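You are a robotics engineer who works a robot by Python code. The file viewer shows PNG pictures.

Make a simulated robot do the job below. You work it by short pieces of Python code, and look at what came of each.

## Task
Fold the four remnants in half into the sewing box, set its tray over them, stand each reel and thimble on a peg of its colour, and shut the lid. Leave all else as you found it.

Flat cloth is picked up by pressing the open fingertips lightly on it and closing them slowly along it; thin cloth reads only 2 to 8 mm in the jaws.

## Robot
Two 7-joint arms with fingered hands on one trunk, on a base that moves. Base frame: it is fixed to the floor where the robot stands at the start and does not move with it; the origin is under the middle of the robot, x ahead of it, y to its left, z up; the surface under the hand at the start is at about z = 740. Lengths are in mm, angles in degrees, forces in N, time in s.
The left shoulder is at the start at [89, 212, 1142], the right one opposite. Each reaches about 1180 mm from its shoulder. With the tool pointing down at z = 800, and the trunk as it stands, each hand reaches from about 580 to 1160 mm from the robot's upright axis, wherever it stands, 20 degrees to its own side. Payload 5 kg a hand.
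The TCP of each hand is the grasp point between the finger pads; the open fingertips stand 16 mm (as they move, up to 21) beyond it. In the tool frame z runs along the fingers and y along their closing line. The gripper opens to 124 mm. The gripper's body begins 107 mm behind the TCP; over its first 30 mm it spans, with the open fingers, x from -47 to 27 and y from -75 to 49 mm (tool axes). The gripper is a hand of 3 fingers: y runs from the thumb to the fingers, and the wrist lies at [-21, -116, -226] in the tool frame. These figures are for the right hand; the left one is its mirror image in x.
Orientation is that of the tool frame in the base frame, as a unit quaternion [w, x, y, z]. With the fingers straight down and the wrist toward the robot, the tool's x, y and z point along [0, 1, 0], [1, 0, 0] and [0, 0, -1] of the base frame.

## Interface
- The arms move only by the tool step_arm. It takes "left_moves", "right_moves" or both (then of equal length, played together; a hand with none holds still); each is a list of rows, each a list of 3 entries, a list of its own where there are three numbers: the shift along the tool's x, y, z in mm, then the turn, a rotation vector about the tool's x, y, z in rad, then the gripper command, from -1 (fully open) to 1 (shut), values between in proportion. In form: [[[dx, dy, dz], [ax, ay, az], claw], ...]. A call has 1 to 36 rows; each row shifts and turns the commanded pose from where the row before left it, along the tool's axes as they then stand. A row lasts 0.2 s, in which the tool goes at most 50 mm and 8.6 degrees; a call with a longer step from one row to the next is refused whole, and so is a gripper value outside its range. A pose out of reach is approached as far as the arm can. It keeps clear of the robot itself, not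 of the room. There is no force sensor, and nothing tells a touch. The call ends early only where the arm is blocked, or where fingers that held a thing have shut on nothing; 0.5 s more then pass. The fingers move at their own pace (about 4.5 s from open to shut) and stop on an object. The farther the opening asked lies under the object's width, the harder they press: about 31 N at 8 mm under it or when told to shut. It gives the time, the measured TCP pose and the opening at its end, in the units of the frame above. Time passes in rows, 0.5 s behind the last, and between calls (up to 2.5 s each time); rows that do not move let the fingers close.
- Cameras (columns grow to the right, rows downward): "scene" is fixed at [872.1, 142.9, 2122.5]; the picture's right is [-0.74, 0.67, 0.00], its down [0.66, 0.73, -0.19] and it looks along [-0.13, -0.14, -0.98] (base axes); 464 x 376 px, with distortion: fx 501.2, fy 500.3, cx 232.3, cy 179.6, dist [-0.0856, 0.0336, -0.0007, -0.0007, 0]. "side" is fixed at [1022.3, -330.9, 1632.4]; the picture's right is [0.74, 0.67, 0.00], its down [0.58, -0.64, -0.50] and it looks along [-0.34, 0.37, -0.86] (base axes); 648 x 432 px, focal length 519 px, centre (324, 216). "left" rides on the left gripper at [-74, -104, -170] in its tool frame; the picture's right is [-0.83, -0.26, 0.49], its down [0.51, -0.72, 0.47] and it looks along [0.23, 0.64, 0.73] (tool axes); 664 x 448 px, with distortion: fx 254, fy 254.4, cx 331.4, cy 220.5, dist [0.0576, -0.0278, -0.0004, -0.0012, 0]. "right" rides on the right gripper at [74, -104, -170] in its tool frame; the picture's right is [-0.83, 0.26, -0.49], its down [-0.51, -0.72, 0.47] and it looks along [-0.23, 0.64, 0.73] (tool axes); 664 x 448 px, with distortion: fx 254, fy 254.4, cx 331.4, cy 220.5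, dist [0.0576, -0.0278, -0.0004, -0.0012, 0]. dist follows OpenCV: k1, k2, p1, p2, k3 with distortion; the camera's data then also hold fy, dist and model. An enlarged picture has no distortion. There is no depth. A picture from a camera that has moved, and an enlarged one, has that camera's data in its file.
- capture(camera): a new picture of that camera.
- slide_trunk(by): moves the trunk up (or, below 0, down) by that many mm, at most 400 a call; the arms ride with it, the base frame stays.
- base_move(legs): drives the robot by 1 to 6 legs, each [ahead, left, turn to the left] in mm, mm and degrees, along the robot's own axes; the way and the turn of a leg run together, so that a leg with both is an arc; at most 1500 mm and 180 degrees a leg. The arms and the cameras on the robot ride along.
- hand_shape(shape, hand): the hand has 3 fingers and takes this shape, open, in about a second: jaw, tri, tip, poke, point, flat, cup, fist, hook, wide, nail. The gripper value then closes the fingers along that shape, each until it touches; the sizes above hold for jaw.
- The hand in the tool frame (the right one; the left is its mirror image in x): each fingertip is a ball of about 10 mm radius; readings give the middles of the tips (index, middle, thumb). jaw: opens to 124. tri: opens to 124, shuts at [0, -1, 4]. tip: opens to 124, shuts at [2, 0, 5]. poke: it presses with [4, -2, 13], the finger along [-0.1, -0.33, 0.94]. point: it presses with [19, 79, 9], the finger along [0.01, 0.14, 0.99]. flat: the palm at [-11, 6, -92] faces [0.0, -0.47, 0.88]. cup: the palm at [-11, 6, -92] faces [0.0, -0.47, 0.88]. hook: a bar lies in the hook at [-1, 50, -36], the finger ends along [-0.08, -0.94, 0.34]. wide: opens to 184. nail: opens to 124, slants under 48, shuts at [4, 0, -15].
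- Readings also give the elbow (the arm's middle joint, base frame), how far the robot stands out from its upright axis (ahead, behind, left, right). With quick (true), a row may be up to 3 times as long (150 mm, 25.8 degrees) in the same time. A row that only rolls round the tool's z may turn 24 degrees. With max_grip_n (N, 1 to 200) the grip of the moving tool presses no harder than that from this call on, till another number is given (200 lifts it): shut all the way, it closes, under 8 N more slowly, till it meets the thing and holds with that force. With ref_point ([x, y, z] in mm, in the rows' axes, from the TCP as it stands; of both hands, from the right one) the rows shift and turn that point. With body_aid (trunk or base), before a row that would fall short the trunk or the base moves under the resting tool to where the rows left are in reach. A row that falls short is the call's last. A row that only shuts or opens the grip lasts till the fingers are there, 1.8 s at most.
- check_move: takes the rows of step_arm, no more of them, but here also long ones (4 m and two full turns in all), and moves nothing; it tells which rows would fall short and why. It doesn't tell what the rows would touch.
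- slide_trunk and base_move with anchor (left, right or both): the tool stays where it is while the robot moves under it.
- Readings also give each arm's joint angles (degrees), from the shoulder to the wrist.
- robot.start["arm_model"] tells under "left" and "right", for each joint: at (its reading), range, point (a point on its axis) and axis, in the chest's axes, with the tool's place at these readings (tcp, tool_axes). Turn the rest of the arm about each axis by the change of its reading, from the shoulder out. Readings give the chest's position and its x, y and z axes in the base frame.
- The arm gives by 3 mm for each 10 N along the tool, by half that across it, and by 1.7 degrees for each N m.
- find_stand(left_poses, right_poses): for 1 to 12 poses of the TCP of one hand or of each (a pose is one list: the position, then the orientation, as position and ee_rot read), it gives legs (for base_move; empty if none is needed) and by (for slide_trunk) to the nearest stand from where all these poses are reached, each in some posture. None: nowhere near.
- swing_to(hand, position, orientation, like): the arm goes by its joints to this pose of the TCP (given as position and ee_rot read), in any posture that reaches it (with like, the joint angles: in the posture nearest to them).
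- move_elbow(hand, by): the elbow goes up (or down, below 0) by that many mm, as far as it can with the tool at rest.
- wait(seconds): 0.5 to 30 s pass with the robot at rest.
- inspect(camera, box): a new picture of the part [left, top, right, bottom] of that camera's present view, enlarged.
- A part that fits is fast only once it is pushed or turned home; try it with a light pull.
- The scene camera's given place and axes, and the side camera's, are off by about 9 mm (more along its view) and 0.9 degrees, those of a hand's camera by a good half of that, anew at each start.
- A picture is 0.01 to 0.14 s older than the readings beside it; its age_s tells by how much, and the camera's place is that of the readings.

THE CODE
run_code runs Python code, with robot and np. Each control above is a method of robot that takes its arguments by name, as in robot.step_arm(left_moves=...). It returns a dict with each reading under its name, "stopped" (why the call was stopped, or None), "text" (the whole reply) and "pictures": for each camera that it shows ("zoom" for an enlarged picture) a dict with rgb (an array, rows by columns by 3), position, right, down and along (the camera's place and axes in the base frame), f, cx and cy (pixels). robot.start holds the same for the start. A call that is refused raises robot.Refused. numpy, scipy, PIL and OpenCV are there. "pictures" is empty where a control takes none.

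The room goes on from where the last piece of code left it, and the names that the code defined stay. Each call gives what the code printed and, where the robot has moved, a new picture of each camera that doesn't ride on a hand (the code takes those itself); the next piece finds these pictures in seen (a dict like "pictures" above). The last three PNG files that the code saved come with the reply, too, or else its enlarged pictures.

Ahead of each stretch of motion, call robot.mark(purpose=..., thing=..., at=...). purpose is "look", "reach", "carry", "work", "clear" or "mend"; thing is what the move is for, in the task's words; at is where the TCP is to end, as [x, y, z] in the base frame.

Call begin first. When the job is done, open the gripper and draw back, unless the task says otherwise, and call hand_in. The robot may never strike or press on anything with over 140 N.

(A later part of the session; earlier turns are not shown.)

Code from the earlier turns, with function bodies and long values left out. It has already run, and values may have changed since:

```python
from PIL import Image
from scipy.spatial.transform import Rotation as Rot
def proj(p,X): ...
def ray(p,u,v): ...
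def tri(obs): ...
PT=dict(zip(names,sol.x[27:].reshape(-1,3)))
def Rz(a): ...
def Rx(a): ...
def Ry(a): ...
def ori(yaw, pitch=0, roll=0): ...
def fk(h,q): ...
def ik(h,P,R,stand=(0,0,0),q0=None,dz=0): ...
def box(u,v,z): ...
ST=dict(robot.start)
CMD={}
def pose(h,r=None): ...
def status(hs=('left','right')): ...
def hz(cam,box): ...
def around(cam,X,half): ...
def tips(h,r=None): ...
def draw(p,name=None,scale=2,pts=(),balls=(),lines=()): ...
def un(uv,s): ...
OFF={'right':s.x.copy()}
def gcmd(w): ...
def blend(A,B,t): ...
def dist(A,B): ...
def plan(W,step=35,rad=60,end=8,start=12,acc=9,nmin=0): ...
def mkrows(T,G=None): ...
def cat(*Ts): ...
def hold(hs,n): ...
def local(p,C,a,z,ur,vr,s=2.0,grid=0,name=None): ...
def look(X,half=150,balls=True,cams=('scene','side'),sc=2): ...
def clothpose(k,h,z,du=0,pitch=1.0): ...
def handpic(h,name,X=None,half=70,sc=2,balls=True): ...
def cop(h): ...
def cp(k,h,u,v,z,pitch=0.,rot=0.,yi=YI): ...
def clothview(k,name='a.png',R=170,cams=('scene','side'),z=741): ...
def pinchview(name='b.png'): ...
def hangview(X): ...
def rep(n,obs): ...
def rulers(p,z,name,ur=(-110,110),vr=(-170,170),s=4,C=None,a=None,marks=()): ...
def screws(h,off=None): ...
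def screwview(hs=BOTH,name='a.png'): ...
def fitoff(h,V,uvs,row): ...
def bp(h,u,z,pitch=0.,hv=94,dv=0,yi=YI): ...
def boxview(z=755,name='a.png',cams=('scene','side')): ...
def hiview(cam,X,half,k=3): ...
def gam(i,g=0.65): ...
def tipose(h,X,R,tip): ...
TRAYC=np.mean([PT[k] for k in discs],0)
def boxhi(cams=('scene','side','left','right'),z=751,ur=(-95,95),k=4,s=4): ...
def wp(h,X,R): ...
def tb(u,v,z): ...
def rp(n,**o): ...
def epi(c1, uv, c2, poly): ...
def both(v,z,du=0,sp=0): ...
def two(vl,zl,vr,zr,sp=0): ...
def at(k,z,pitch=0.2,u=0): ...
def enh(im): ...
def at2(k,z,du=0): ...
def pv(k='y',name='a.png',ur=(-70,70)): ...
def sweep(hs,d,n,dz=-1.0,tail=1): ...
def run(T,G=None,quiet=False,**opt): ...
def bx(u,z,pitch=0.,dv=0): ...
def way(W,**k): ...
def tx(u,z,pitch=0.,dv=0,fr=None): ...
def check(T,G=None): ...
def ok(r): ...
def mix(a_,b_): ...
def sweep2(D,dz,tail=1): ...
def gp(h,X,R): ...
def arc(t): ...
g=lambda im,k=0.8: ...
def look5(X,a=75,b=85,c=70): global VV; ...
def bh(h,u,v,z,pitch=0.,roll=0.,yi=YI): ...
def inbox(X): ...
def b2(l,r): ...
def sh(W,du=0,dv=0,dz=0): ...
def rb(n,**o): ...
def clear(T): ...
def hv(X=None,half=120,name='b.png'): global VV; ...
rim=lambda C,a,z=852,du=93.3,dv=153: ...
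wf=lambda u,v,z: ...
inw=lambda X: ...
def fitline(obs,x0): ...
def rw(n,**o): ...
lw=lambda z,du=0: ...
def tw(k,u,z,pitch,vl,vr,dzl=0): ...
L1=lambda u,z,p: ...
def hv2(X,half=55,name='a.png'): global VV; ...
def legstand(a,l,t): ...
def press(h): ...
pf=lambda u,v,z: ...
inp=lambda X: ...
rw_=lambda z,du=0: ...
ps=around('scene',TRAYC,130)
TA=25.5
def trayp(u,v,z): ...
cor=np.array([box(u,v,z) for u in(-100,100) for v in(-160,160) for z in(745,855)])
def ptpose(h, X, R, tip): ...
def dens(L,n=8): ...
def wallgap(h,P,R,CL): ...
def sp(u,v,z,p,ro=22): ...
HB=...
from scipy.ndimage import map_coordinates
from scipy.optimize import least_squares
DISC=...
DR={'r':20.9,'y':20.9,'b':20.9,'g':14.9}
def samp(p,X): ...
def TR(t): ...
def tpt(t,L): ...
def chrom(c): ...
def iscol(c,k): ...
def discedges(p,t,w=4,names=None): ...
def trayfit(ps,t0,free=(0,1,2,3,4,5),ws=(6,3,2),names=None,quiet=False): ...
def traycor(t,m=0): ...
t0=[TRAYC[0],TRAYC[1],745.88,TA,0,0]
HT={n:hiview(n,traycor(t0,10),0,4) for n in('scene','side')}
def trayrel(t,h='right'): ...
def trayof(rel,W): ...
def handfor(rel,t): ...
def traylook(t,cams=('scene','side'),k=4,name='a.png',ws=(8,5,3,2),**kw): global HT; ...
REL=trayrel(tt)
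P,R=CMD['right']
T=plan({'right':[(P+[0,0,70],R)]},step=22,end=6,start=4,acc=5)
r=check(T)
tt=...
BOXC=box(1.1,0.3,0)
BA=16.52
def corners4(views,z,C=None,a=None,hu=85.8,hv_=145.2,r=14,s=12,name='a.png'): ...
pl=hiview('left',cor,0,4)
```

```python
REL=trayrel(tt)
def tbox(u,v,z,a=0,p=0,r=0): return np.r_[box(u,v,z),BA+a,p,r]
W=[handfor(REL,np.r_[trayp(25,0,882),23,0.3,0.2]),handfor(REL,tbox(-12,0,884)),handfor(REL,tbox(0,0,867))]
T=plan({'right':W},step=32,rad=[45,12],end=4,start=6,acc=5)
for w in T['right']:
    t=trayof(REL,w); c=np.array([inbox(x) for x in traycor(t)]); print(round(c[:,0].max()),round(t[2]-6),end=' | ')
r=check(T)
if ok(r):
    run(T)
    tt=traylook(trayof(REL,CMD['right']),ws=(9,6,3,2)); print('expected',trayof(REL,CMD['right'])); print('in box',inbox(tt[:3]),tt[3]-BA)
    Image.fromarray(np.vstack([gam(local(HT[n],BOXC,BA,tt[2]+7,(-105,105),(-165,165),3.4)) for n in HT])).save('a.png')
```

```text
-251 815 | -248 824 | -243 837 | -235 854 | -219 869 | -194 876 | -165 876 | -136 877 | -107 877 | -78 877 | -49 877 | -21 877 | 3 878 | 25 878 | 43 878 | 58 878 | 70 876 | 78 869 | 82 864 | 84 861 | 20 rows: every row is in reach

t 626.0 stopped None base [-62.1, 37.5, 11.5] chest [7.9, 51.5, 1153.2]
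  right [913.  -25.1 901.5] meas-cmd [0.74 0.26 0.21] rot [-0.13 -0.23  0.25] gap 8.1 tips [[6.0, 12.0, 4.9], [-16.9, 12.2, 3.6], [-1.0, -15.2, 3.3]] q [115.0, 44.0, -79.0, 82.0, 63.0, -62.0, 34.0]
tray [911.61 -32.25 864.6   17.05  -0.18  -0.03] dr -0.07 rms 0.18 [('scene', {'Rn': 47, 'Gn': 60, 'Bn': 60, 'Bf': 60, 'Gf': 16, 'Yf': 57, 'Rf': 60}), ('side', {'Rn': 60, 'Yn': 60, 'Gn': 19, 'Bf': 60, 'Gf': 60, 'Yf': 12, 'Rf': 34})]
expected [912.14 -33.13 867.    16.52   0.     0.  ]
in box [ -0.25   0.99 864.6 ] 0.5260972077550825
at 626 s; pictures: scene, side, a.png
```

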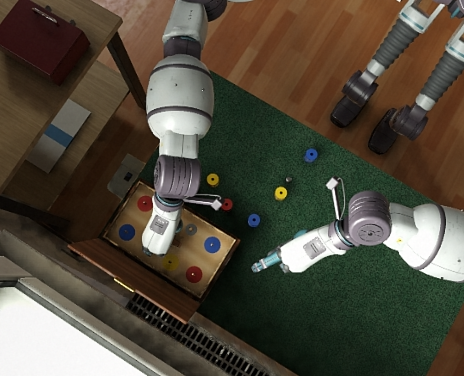

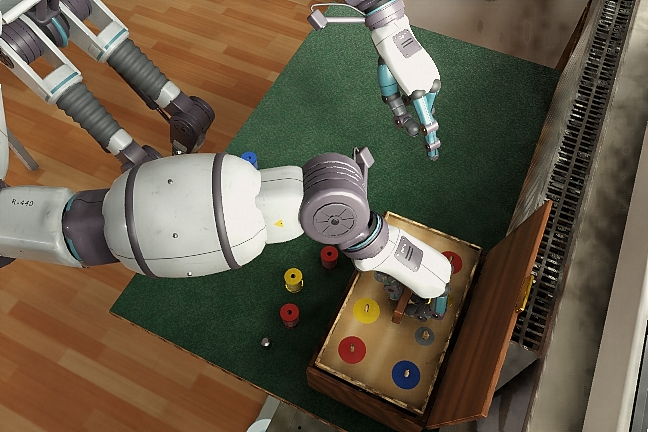

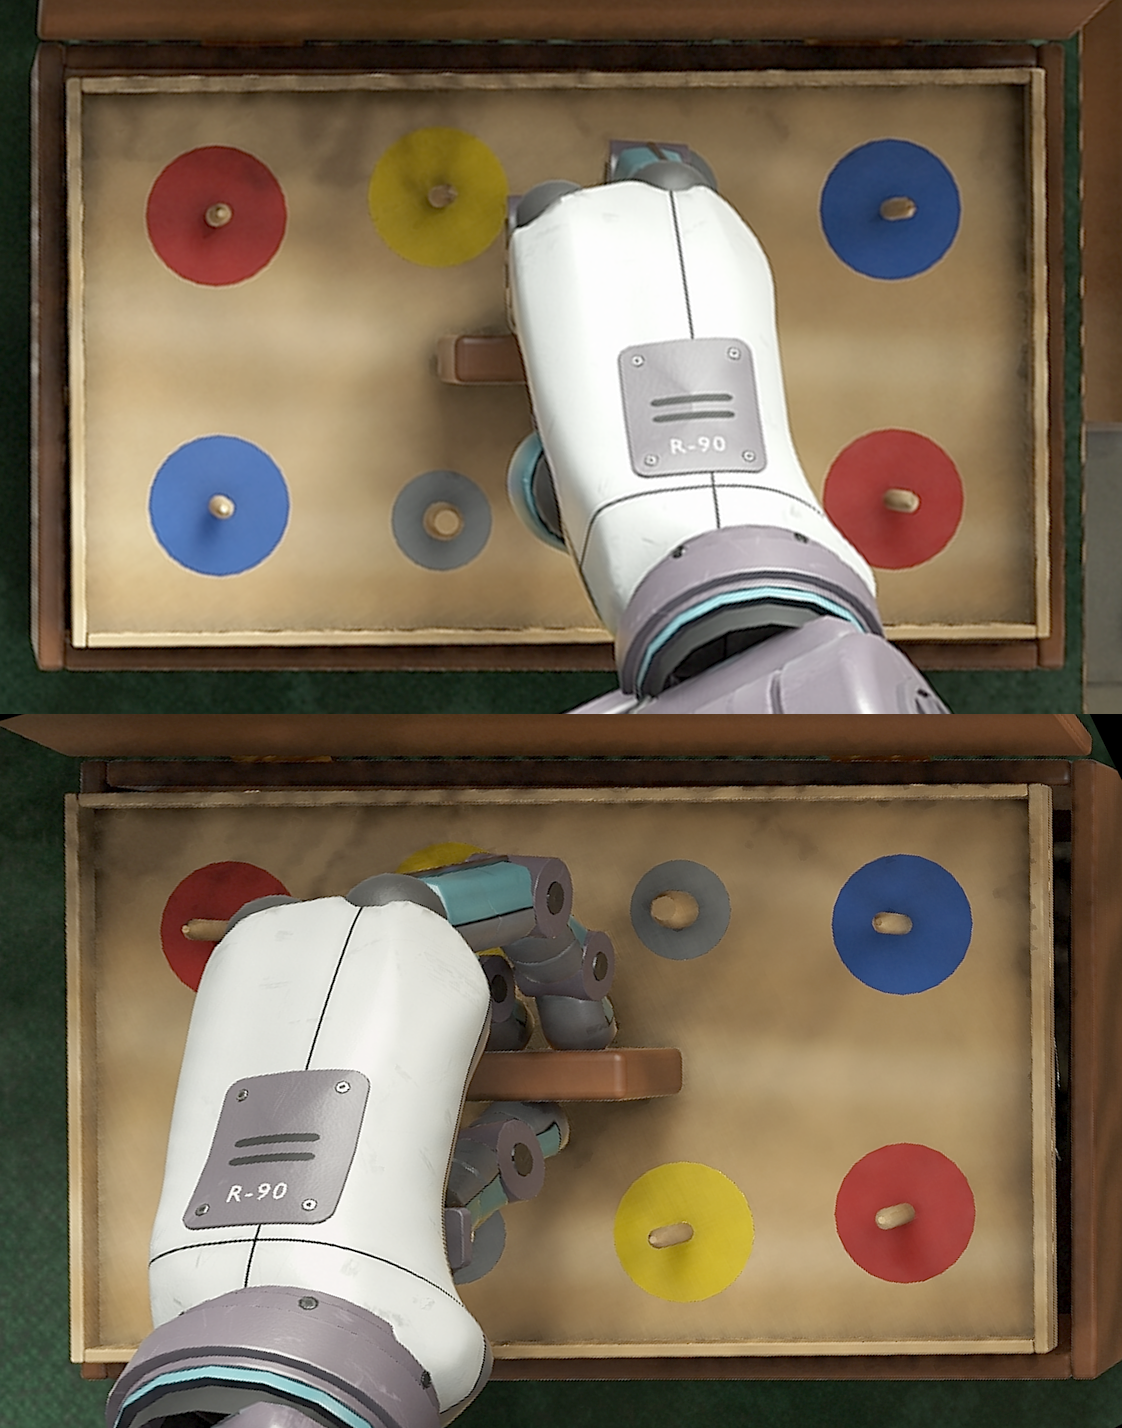

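```python
REL=trayrel(tt)
W=[handfor(REL,tbox(0,0,862.5)),handfor(REL,tbox(0,0,835))]
T=cat(plan({'right':W[:1]},step=2,end=2,start=2,acc=2,nmin=3),{'right':[blend(W[0],W[1],x) for x in (0.07,0.16,0.28,0.42,0.58,0.74,0.88,1)]})
r=check(T)
if ok(r):
    run(T)
    tt=traylook(trayof(REL,CMD['right']),ws=(9,6,3,2)); print('expected',trayof(REL,CMD['right'])); print('in box',inbox(tt[:3]),tt[3]-BA)
    Image.fromarray(np.vstack([gam(local(HT[n],BOXC,BA,tt[2]+7,(-105,105),(-165,165),3.4)) for n in HT])).save('a.png')
```

```text
11 rows: every row is in reach

t 628.6 stopped None base [-62.1, 37.5, 11.5] chest [7.7, 51.4, 1153.2]
  right [914.2 -26.5 872.5] meas-cmd [ 1.23 -0.27  0.82] rot [-0.1  -0.41  0.3 ] gap 7.8 tips [[6.0, 12.0, 4.9], [-14.8, 11.4, 5.3], [-1.0, -15.2, 3.3]] q [113.0, 44.0, -79.0, 81.0, 61.0, -61.0, 35.0]
tray [912.65 -33.27 835.64  17.17  -0.53   0.23] dr -0.08 rms 0.17 [('scene', {'Rn': 49, 'Gn': 60, 'Bn': 60, 'Bf': 60, 'Gf': 16, 'Yf': 54, 'Rf': 60}), ('side', {'Rn': 60, 'Yn': 60, 'Gn': 18, 'Bn': 5, 'Bf': 60, 'Gf': 59, 'Yf': 13, 'Rf': 37})]
expected [912.14 -33.13 835.    16.52   0.     0.  ]
in box [  0.44  -0.27 835.64] 0.6460800183993598
at 629 s; pictures: scene, side, a.png
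```

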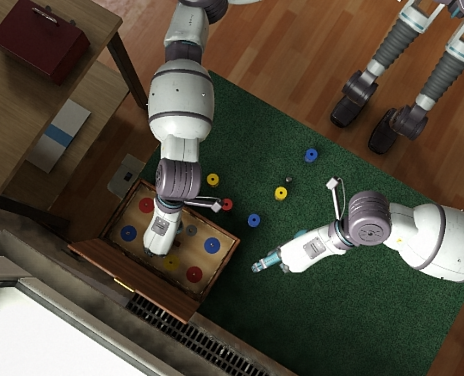

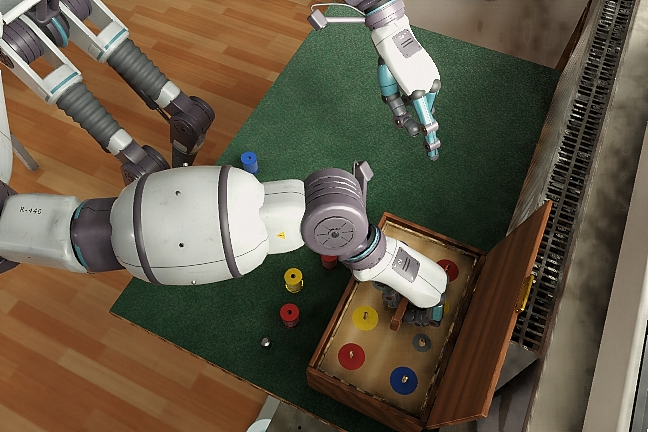

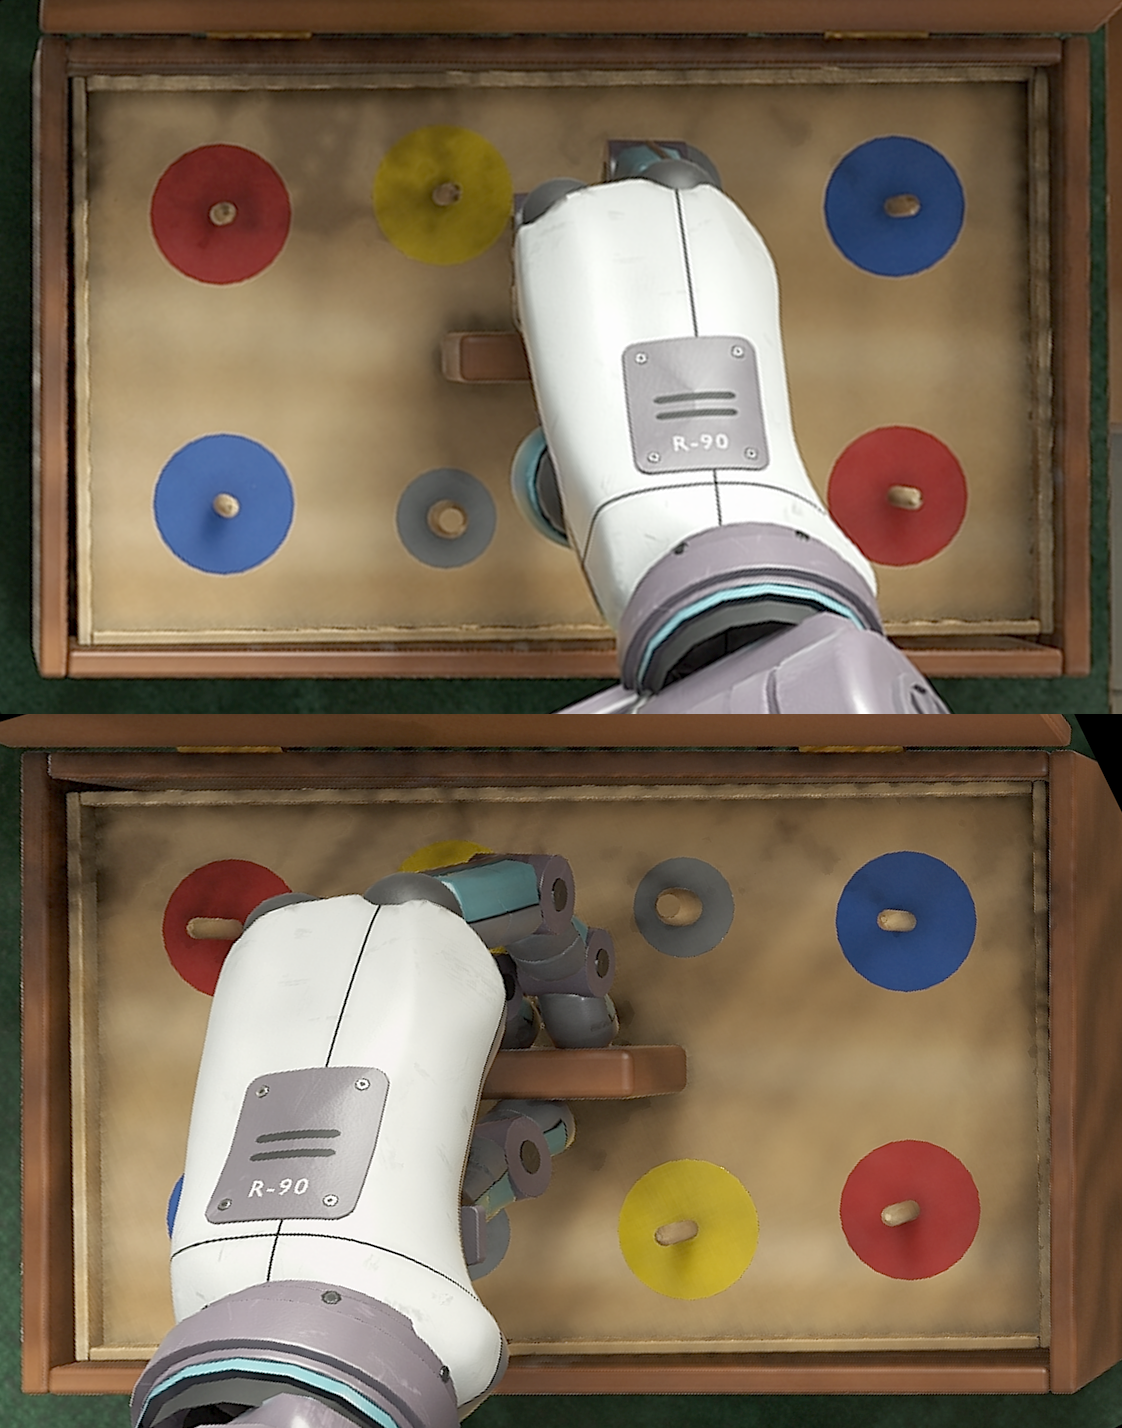

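```python
REL=trayrel(tt)
W=[handfor(REL,tbox(0,0,828,-0.1)),handfor(REL,tbox(0,0,797,-0.1))]
T=plan({'right':W},step=7,rad=3,end=2,start=2,acc=2)
r=check(T)
if ok(r):
    run(T)
    tt=traylook(trayof(REL,CMD['right']),ws=(9,6,3,2)); print('expected',trayof(REL,CMD['right'])); print('in box',inbox(tt[:3]),tt[3]-BA)
    Image.fromarray(np.vstack([gam(local(HT[n],BOXC,BA,tt[2]+7,(-105,105),(-165,165),3.4)) for n in HT])).save('a.png')
```

```text
9 rows: every row is in reach

t 630.7 stopped None base [-62.1, 37.5, 11.5] chest [7.6, 51.4, 1153.9]
  right [913.8 -25.6 834.6] meas-cmd [0.96 0.27 1.6 ] rot [-0.12 -0.42  0.06] gap 7.8 tips [[6.0, 12.0, 4.9], [-15.7, 12.2, 4.5], [-1.0, -15.2, 3.3]] q [111.0, 44.0, -80.0, 80.0, 59.0, -59.0, 37.0]
tray [912.31 -32.72 797.8   16.44  -0.01   0.02] dr -0.08 rms 0.18 [('scene', {'Rn': 50, 'Gn': 54, 'Bn': 60, 'Bf': 60, 'Gf': 15, 'Yf': 56, 'Rf': 60}), ('side', {'Rn': 60, 'Yn': 60, 'Gn': 12, 'Bn': 14, 'Bf': 54, 'Gf': 59, 'Yf': 13, 'Rf': 37})]
expected [912.14 -33.13 797.    16.42   0.     0.  ]
in box [  0.28   0.35 797.8 ] -0.080112464318713
at 631 s; pictures: scene, side, a.png
```

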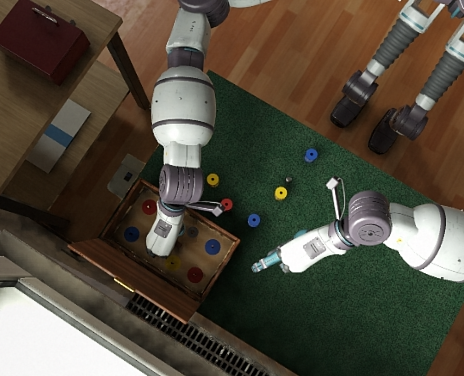

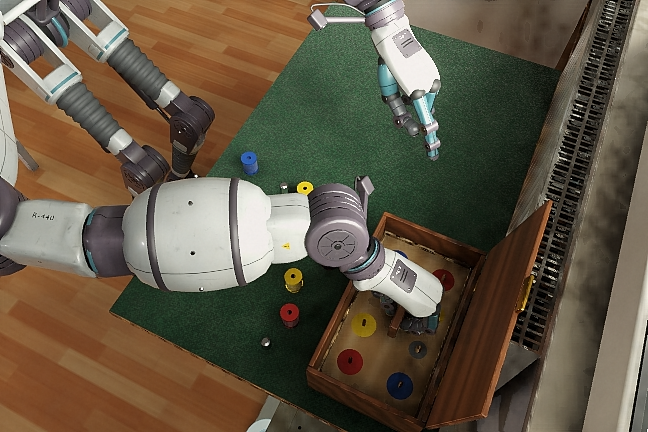

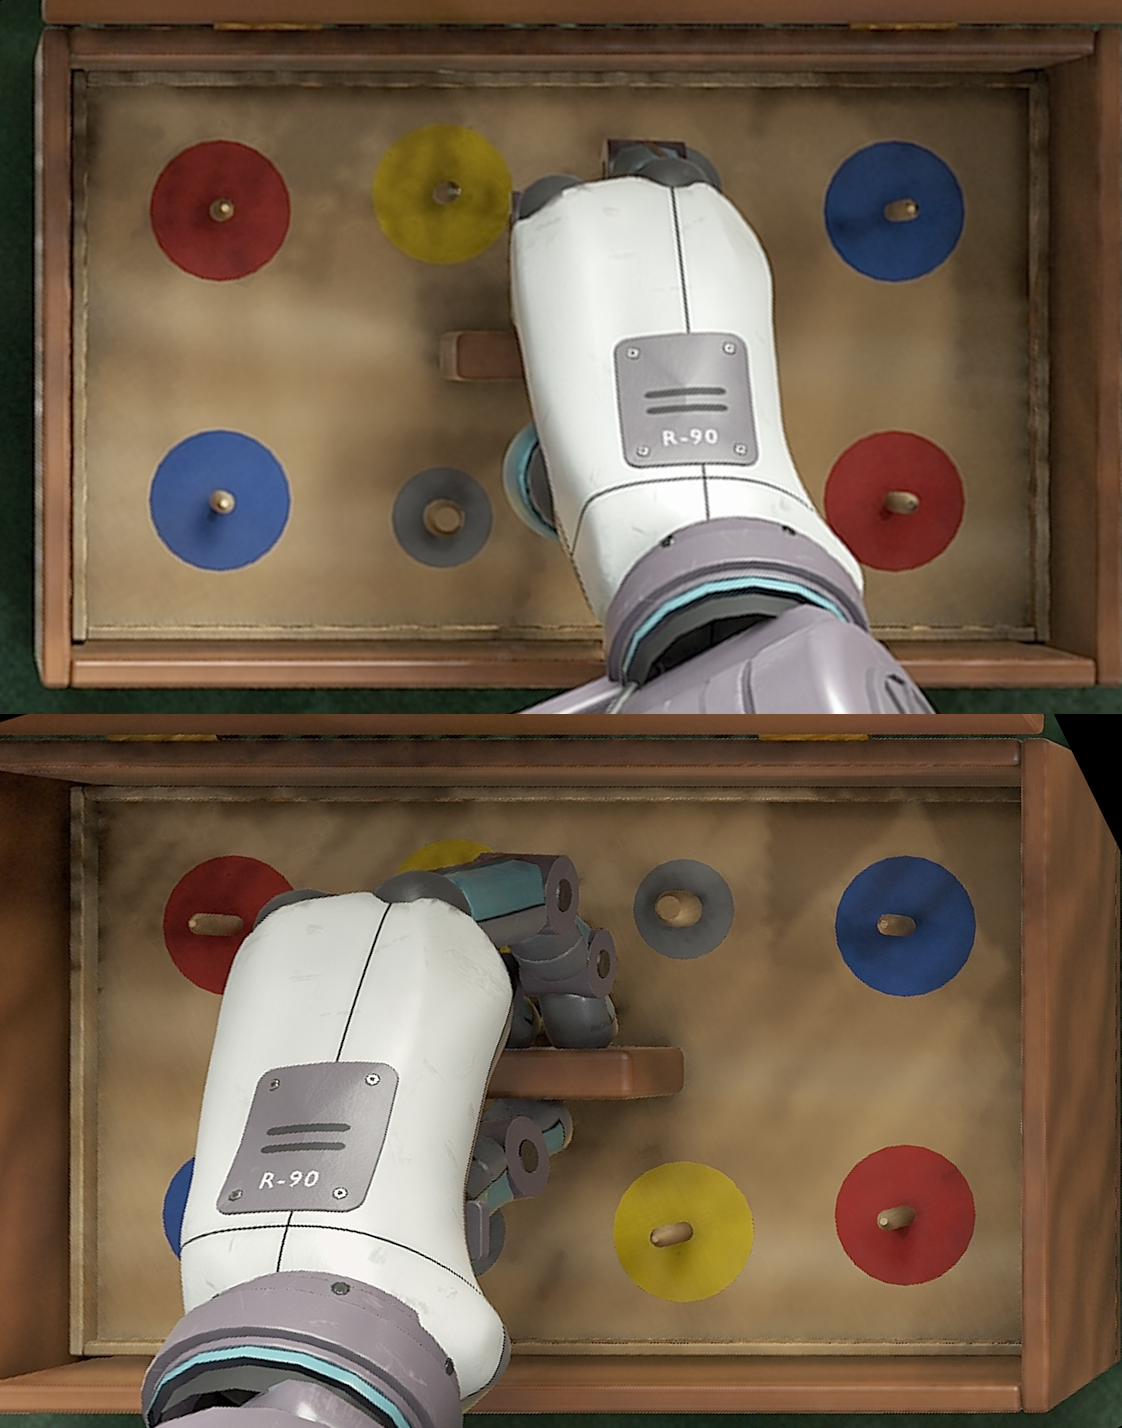

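```python
TT=tt.copy(); TT[4:]=0
def peg(n,z=0): return tpt(TT,[DISC[n][0],DISC[n][1],z])
st=tuple(ST['robot x, y, heading'])
for k in ['B1','B2','Y1','Y2','R1','R2','T1','T2']: print(k,inbox(PT[k]).round(1))
def tryp(h,X,yaws,pitch=0):
    o=[]
    for y in yaws:
        q,e,m,pts=ik(h,X,ori(BA+y,pitch),st,q0=[115,44,-80,82,60,-60,34] if h=='right' else [120,37,-85,105,50,-65,57]); o.append((y,round(e),round(m),np.round(q).astype(int).tolist()))
    return o
for h,k,ys in [('left','T1',(0,-30,-60)),('left','Y1',(-30,-60)),('left','R1',(-45,-70)),('left','B1',(0,-30,-60,-80)),('right','R2',(30,45)),('right','T2',(15,60)),('right','Y2',(30,60)),('right','B2',(0,30,60))]:
    print(h,k); [print('   ',x) for x in tryp(h,PT[k],ys)]
for h,k,ys in [('left','Gn',(-60,-90)),('left','Yf',(-60,-80)),('left','Rf',(-60,-75)),('left','Bn',(-45,)),('right','Rn',(45,)),('right','Gf',(60,75,90)),('right','Yn',(60,75)),('right','Bf',(60,75))]:
    print(h,k); [print('   ',x) for x in tryp(h,peg(k,35),ys)]
```

```text
B1 [-403.9  194.8  778.2]
B2 [-163.8  154.7  778.2]
Y1 [-265.8  178.2  778.2]
Y2 [-199.3    0.5  778.2]
R1 [-160.3   69.2  778.2]
R2 [-173.3  -62.3  778.2]
T1 [-313.8  176.4  763. ]
T2 [-190.2 -120.6  763.6]
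left T1
    (0, 0, 24, [117, 18, -104, 118, 42, -91, 110])
    (-30, 0, 24, [107, 27, -93, 120, 36, -76, 74])
    (-60, 0, 27, [104, 31, -88, 117, 51, -59, 36])
left Y1
    (-30, 0, 29, [108, 27, -91, 115, 40, -73, 69])
    (-60, 0, 33, [106, 31, -87, 111, 56, -57, 30])
left R1
    (-45, 0, 38, [108, 15, -86, 89, 52, -60, 40])
    (-70, 0, 38, [106, 15, -82, 83, 72, -54, 2])
left B1
    (0, 0, 15, [123, 15, -110, 129, 45, -96, 124])
    (-30, 0, 12, [110, 27, -99, 132, 35, -83, 85])
    (-60, 0, 14, [104, 33, -90, 130, 45, -65, 46])
    (-80, 0, 19, [104, 35, -89, 125, 60, -56, 19])
right R2
    (30, 0, 45, [100, 65, -77, 99, 81, -47, -3])
    (45, 0, 50, [98, 64, -73, 94, 95, -51, -27])
right T2
    (15, 0, 43, [100, 70, -79, 101, 71, -44, 15])
    (60, 0, 55, [97, 64, -71, 85, 109, -59, -55])
right Y2
    (30, 0, 37, [101, 65, -79, 107, 73, -47, 9])
    (60, 0, 47, [97, 61, -72, 97, 99, -56, -38])
right B2
    (0, 0, 33, [103, 47, -82, 111, 42, -70, 65])
    (30, 0, 37, [103, 50, -80, 107, 60, -54, 26])
    (60, 0, 46, [100, 48, -74, 98, 87, -55, -21])
left Gn
    (-60, 0, 28, [113, 5, -82, 61, 77, -54, 0])
    (-90, 0, 22, [113, -1, -78, 44, 100, -64, -47])
left Yf
    (-60, 0, 14, [115, -9, -76, 25, 88, -55, -26])
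    (-80, 19, 7, [118, -15, -93, 9, 122, -61, -60])
left Rf
    (-60, 0, 26, [115, 3, -84, 43, 92, -53, -19])
    (-75, 0, 21, [115, -2, -80, 30, 102, -60, -46])
left Bn
    (-45, 0, 36, [113, 13, -83, 72, 65, -56, 23])
right Rn
    (45, 0, 55, [109, 50, -75, 67, 103, -60, -40])
right Gf
    (60, 0, 33, [113, 29, -72, 35, 107, -72, -65])
    (75, 5, 7, [118, 17, -90, 9, 128, -84, -91])
    (90, 27, 7, [119, 16, -93, 9, 129, -90, -103])
right Yn
    (60, 0, 51, [110, 46, -77, 67, 109, -64, -52])
    (75, 0, 41, [112, 42, -79, 58, 115, -74, -70])
right Bf
    (60, 0, 21, [113, 27, -67, 23, 105, -77, -75])
    (75, 18, 7, [118, 21, -90, 9, 128, -85, -95])
at 631 s; pictures: none, as the robot has not moved
```

```python
robot.mark(purpose='clear',thing='tray',at=list(CMD['right'][0]+[0,0,60]))
def handpic(h,cams,half=70,c=(0,10,-35)):
    P,R=pose(h); X=P+OFF[h]+R@np.array(c,float); return {n:around(n,X,half) for n in cams}
V8=handpic('right',('side','left','right','scene')); PR8=pose('right'); TP8=np.array(ST['right_fingertips'])
run(hold(['right'],2),gcmd(36))
V36=handpic('right',('side','left','right','scene')); PR36=pose('right'); TP36=np.array(ST['right_fingertips'])
Image.fromarray(np.vstack([gam(draw(V[c],None,1.6),0.6) for V in(V8,V36) for c in('side',)])).save('a.png')
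Image.fromarray(np.vstack([gam(draw(V[c],None,1.6),0.6) for V in(V8,V36) for c in('left',)])).save('b.png')
Image.fromarray(np.vstack([gam(draw(V[c],None,1.6),0.6) for V in(V8,V36) for c in('right',)])).save('c.png')
```

```text
t 632.5 stopped None base [-62.1, 37.5, 11.5] chest [7.4, 51.4, 1153.8]
  right [913.8 -25.6 833.7] meas-cmd [0.96 0.27 0.7 ] rot [-0.12 -0.42  0.06] gap 36.4 tips [[8.5, 27.3, 5.2], [-15.7, 27.7, 5.1], [0.2, -28.4, 2.5]] q [111.0, 44.0, -80.0, 80.0, 59.0, -59.0, 37.0]
at 633 s; pictures: scene, side, a.png, b.png, c.png
```

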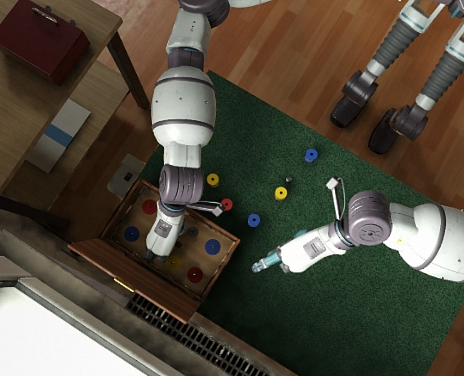

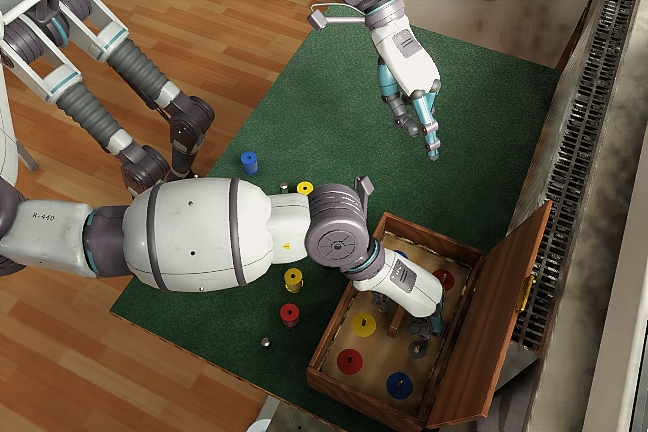

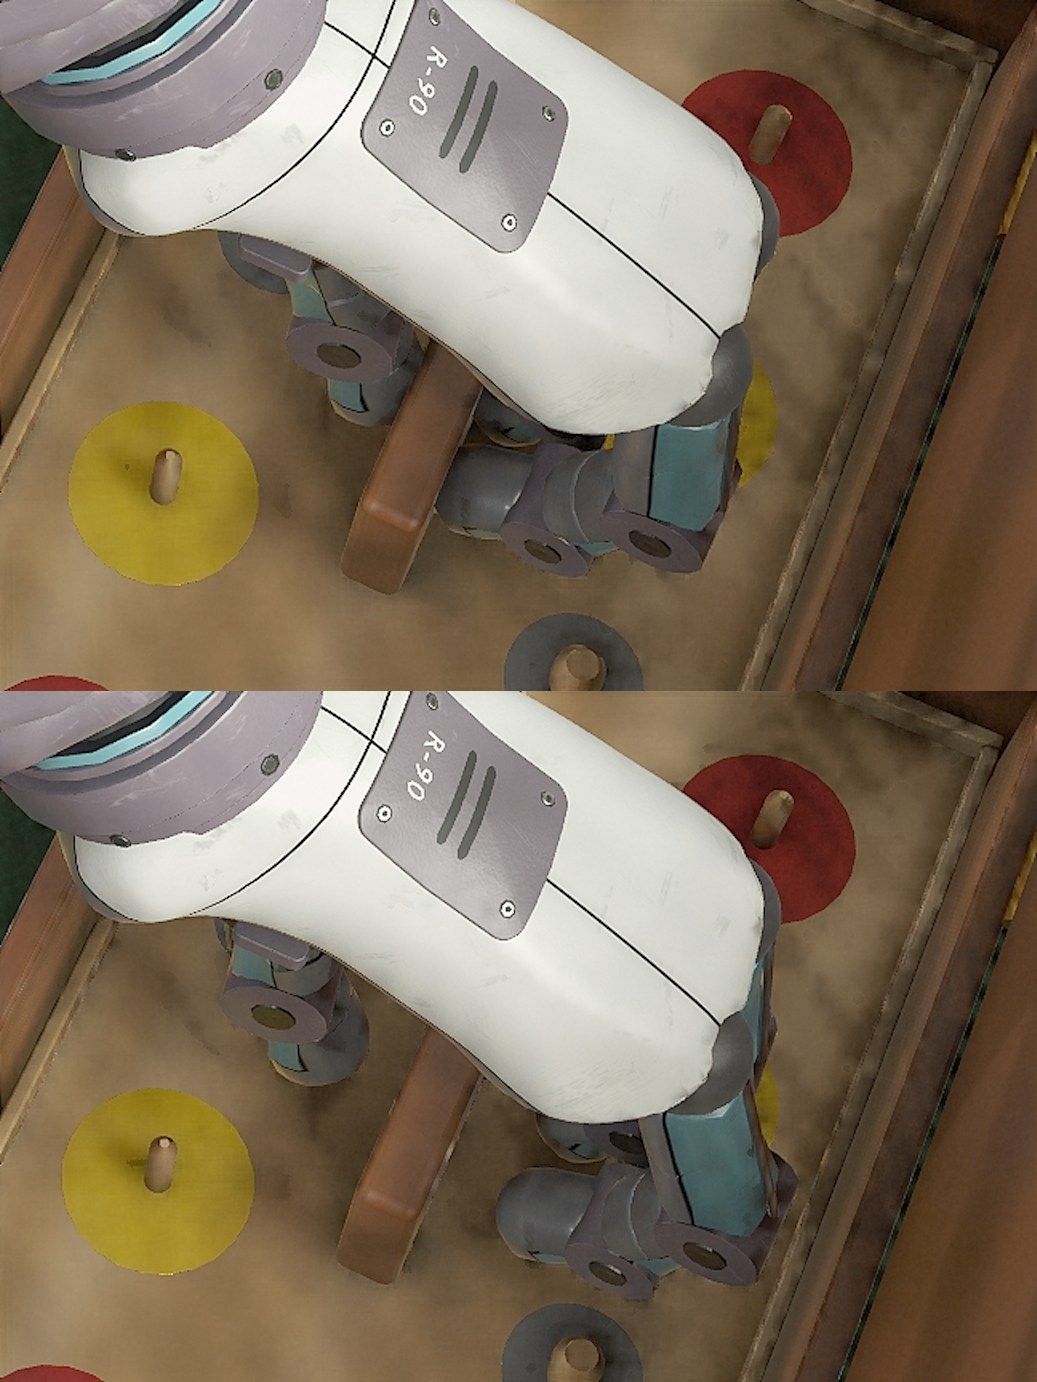

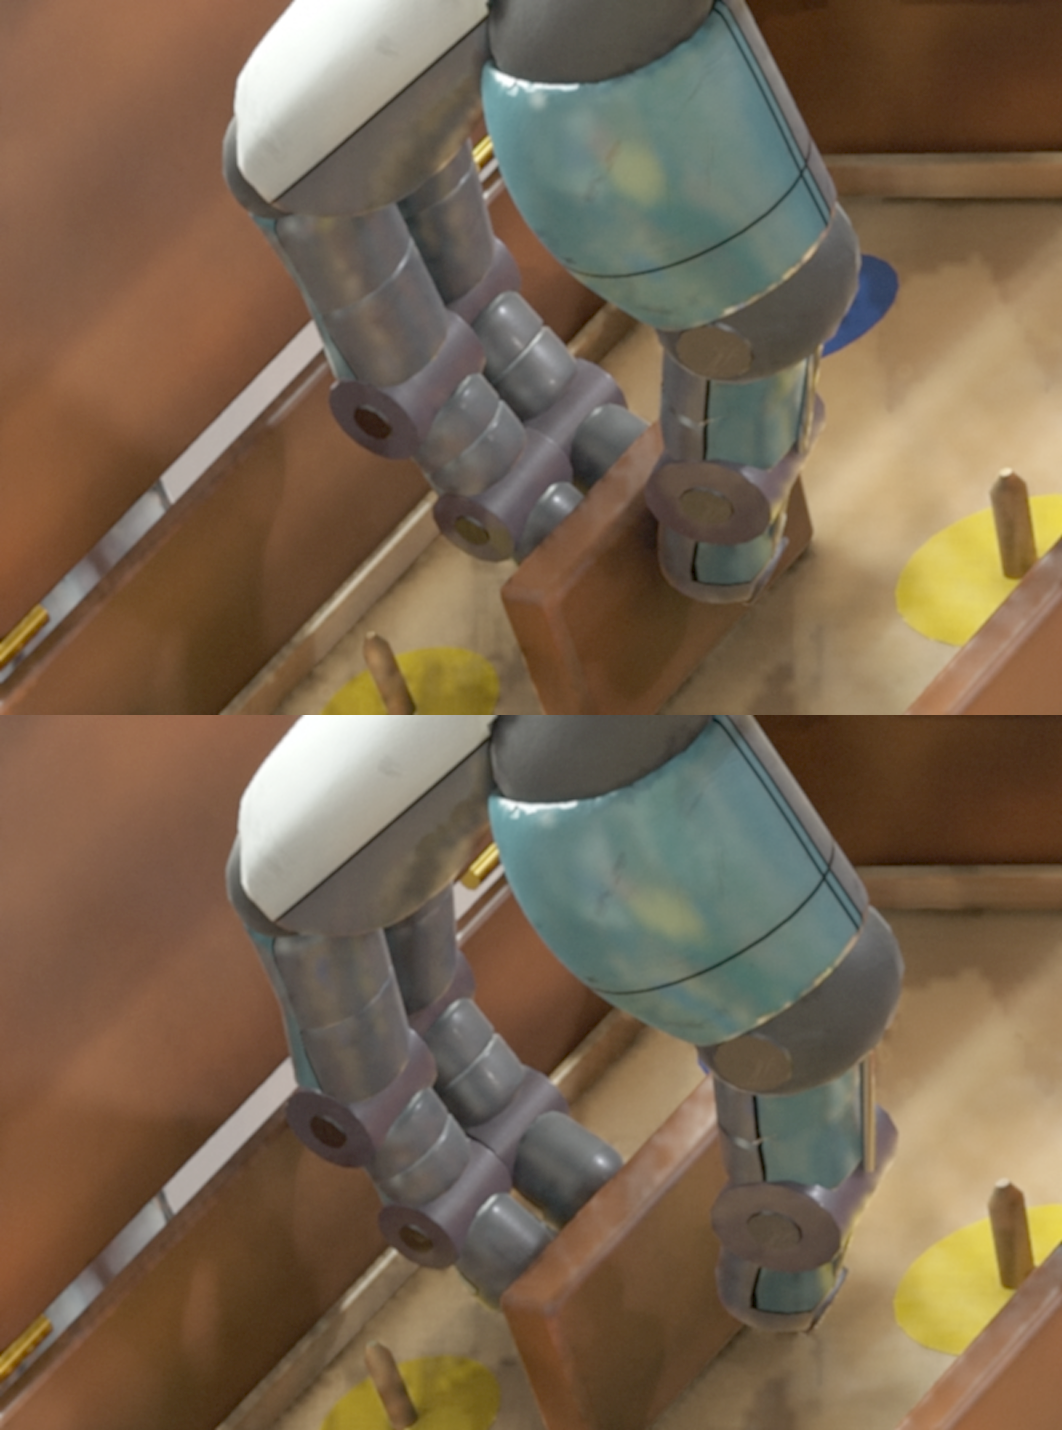

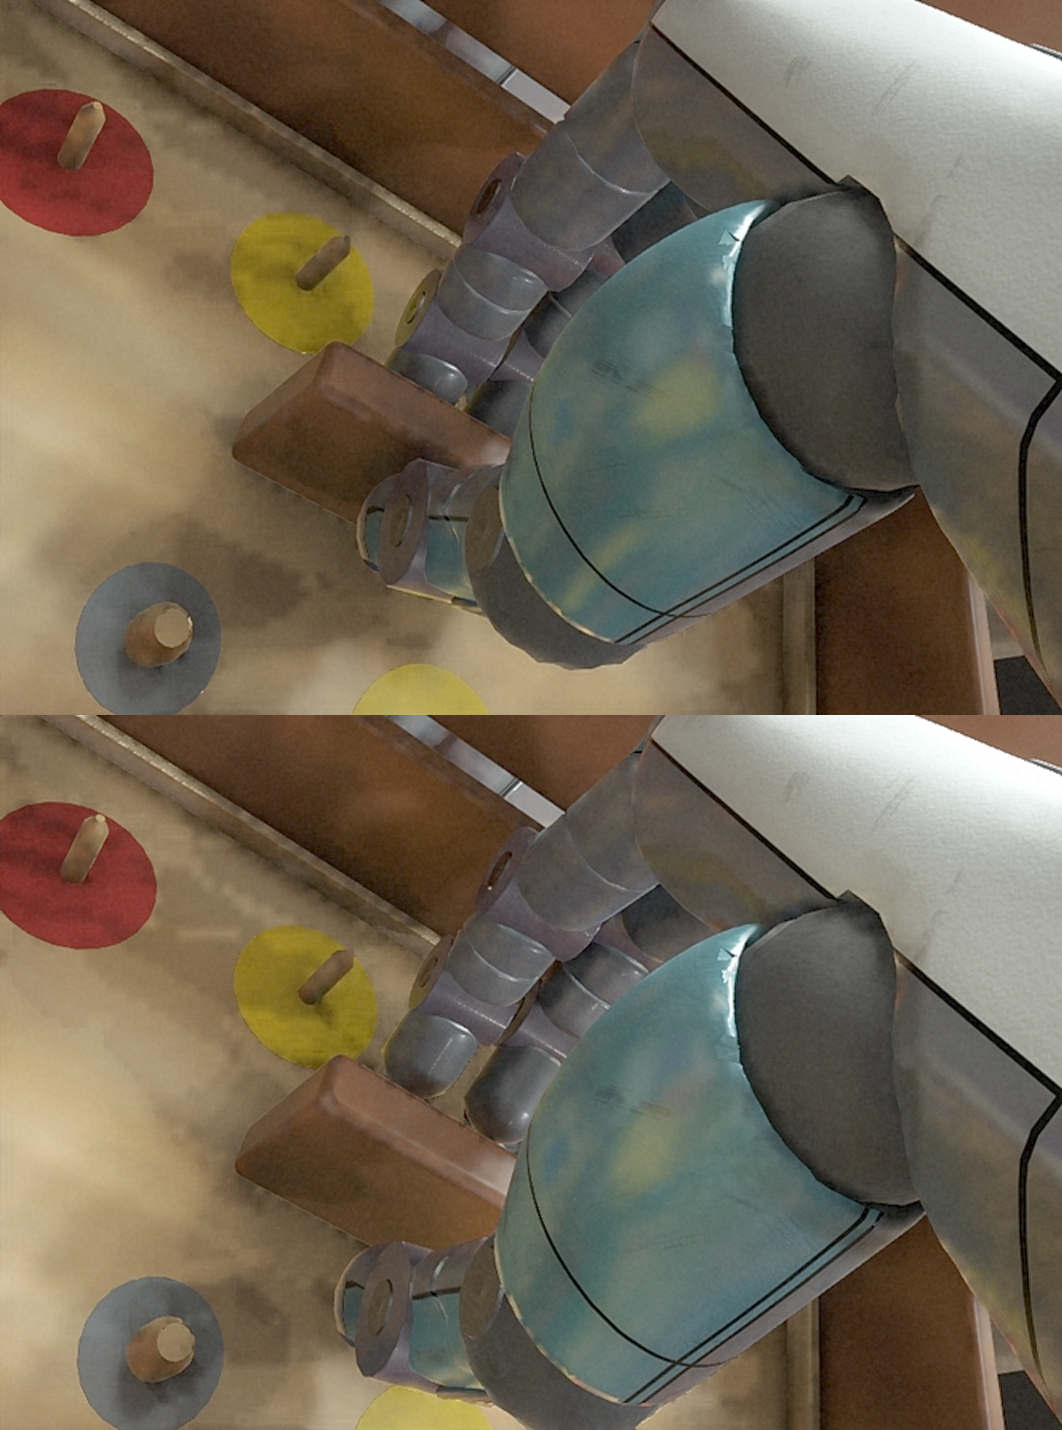

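```python
def camfix(cam,k=4,free=(0,1,2),quiet=False,ws=(10,6,3,2)):
    p=hiview(cam,traycor(TT,10),0,k)
    t=trayfit([p],TT,free=free,ws=ws,quiet=quiet)
    M=TR(TT)@TR(t).T
    def fix(q):
        o=dict(q); o['position']=TT[:3]+M@(np.array(q['position'])-t[:3]); o['right'],o['down'],o['along']=[M@np.array(q[k_]) for k_ in('right','down','along')]; return o
    return fix,t,p
TT=traylook(TT); TT0=TT.copy(); TT[4:]=0
fl,tl,pl=camfix('left',free=(0,1,2,3,4,5)); fr,tr_,pr=camfix('right',free=(0,1,2,3,4,5))
def totool(X,PR): return PR[1].T@(X-PR[0]-OFF['right'])
def plane_x(p,uv,PR,x):
    d=PR[1].T@ray(p,*uv); o=totool(np.array(p['position']),PR); return o+d*(x-o[0])/d[0]
for V,PR,dy,dys,L,Rr,S in [(V8,PR8,0,0,{'iPIP':(372,420),'iDIP':(471,528),'tIP':(706,503),'tMCP':(714,350)},{'iPIP':(489,196),'iDIP':(419,305),'tIP':(400,521),'tMCP':(485,535)},{'mPIP':(650,542),'mDIP':(543,549),'tIP':(339,355)}),
                        (V36,PR36,715,691,{'iPIP':(329,1130),'iDIP':(418,1238),'tIP':(774,1228),'tMCP':(754,1063)},{'iPIP':(498,869),'iDIP':(430,971),'tIP':(381,1306),'tMCP':(480,1285)},{'mPIP':(704,1253),'mDIP':(607,1273),'tIP':(272,1017)})]:
    for k in L:
        X,e=tri([(fl(V['left']),*un(np.array(L[k])-[0,dy],1.6)),(fr(V['right']),*un(np.array(Rr[k])-[0,dy],1.6))]); print(k,totool(X,PR).round(1),e.round(1))
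    for k,x in(('mPIP',-28),('mDIP',-27),('tIP',-12)): print(k,'side',plane_x(V['side'],un(np.array(S[k])-[0,dys],1.6),PR,x).round(1))
print('cam in tool',totool(np.array(fr(V36['right'])['position']),PR36),totool(np.array(V36['right']['position'])+OFF['right'],PR36))
```

```text
tray [912.02 -32.92 797.81  16.3    0.03   0.01] dr -0.07 rms 0.18 [('scene', {'Rn': 51, 'Gn': 54, 'Bn': 60, 'Bf': 60, 'Gf': 14, 'Yf': 39, 'Rf': 60}), ('side', {'Rn': 60, 'Yn': 60, 'Gn': 3, 'Bn': 15, 'Bf': 52, 'Gf': 50, 'Yf': 6, 'Rf': 34})]
tray [909.47 -31.79 796.07  16.18  -0.07   0.1 ] dr -0.15 rms 0.19 [('left', {'Rn': 32, 'Yn': 28, 'Gn': 25, 'Bn': 34, 'Yf': 50, 'Rf': 56})]
tray [915.06 -31.94 798.6   16.35  -0.19  -0.  ] dr -0.06 rms 0.1 [('right', {'Rn': 55, 'Yn': 43, 'Gn': 51, 'Bn': 60, 'Gf': 3, 'Yf': 50, 'Rf': 57})]
iPIP [ 21.5  32.8 -39.7] [0. 0.]
iDIP [17.  23.5 -9.1] [0.2 0.2]
tIP [ 11.6 -28.7 -19.6] [0. 0.]
tMCP [ 16.1 -43.5 -58.7] [0.4 0.4]
mPIP side [-28.   47.5 -37.7]
mDIP side [-27.   29.2  -7.4]
tIP side [-12.  -23.8 -21.8]
iPIP [ 23.   43.1 -41. ] [0.1 0.1]
iDIP [18.2 37.1 -8.9] [0.4 0.4]
tIP [ 11.1 -41.6 -18.8] [0.2 0.2]
tMCP [ 15.3 -49.2 -58.8] [0.5 0.5]
mPIP side [-28.   58.2 -39.5]
mDIP side [-27.   43.5  -5.3]
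tIP side [-12.  -38.1 -20.9]
cam in tool [  78.48 -103.06 -171.46] [  73.47 -102.3  -170.24]
at 633 s; pictures: 1532_zoom.png, 1533_zoom.png, 1534_zoom.png
```

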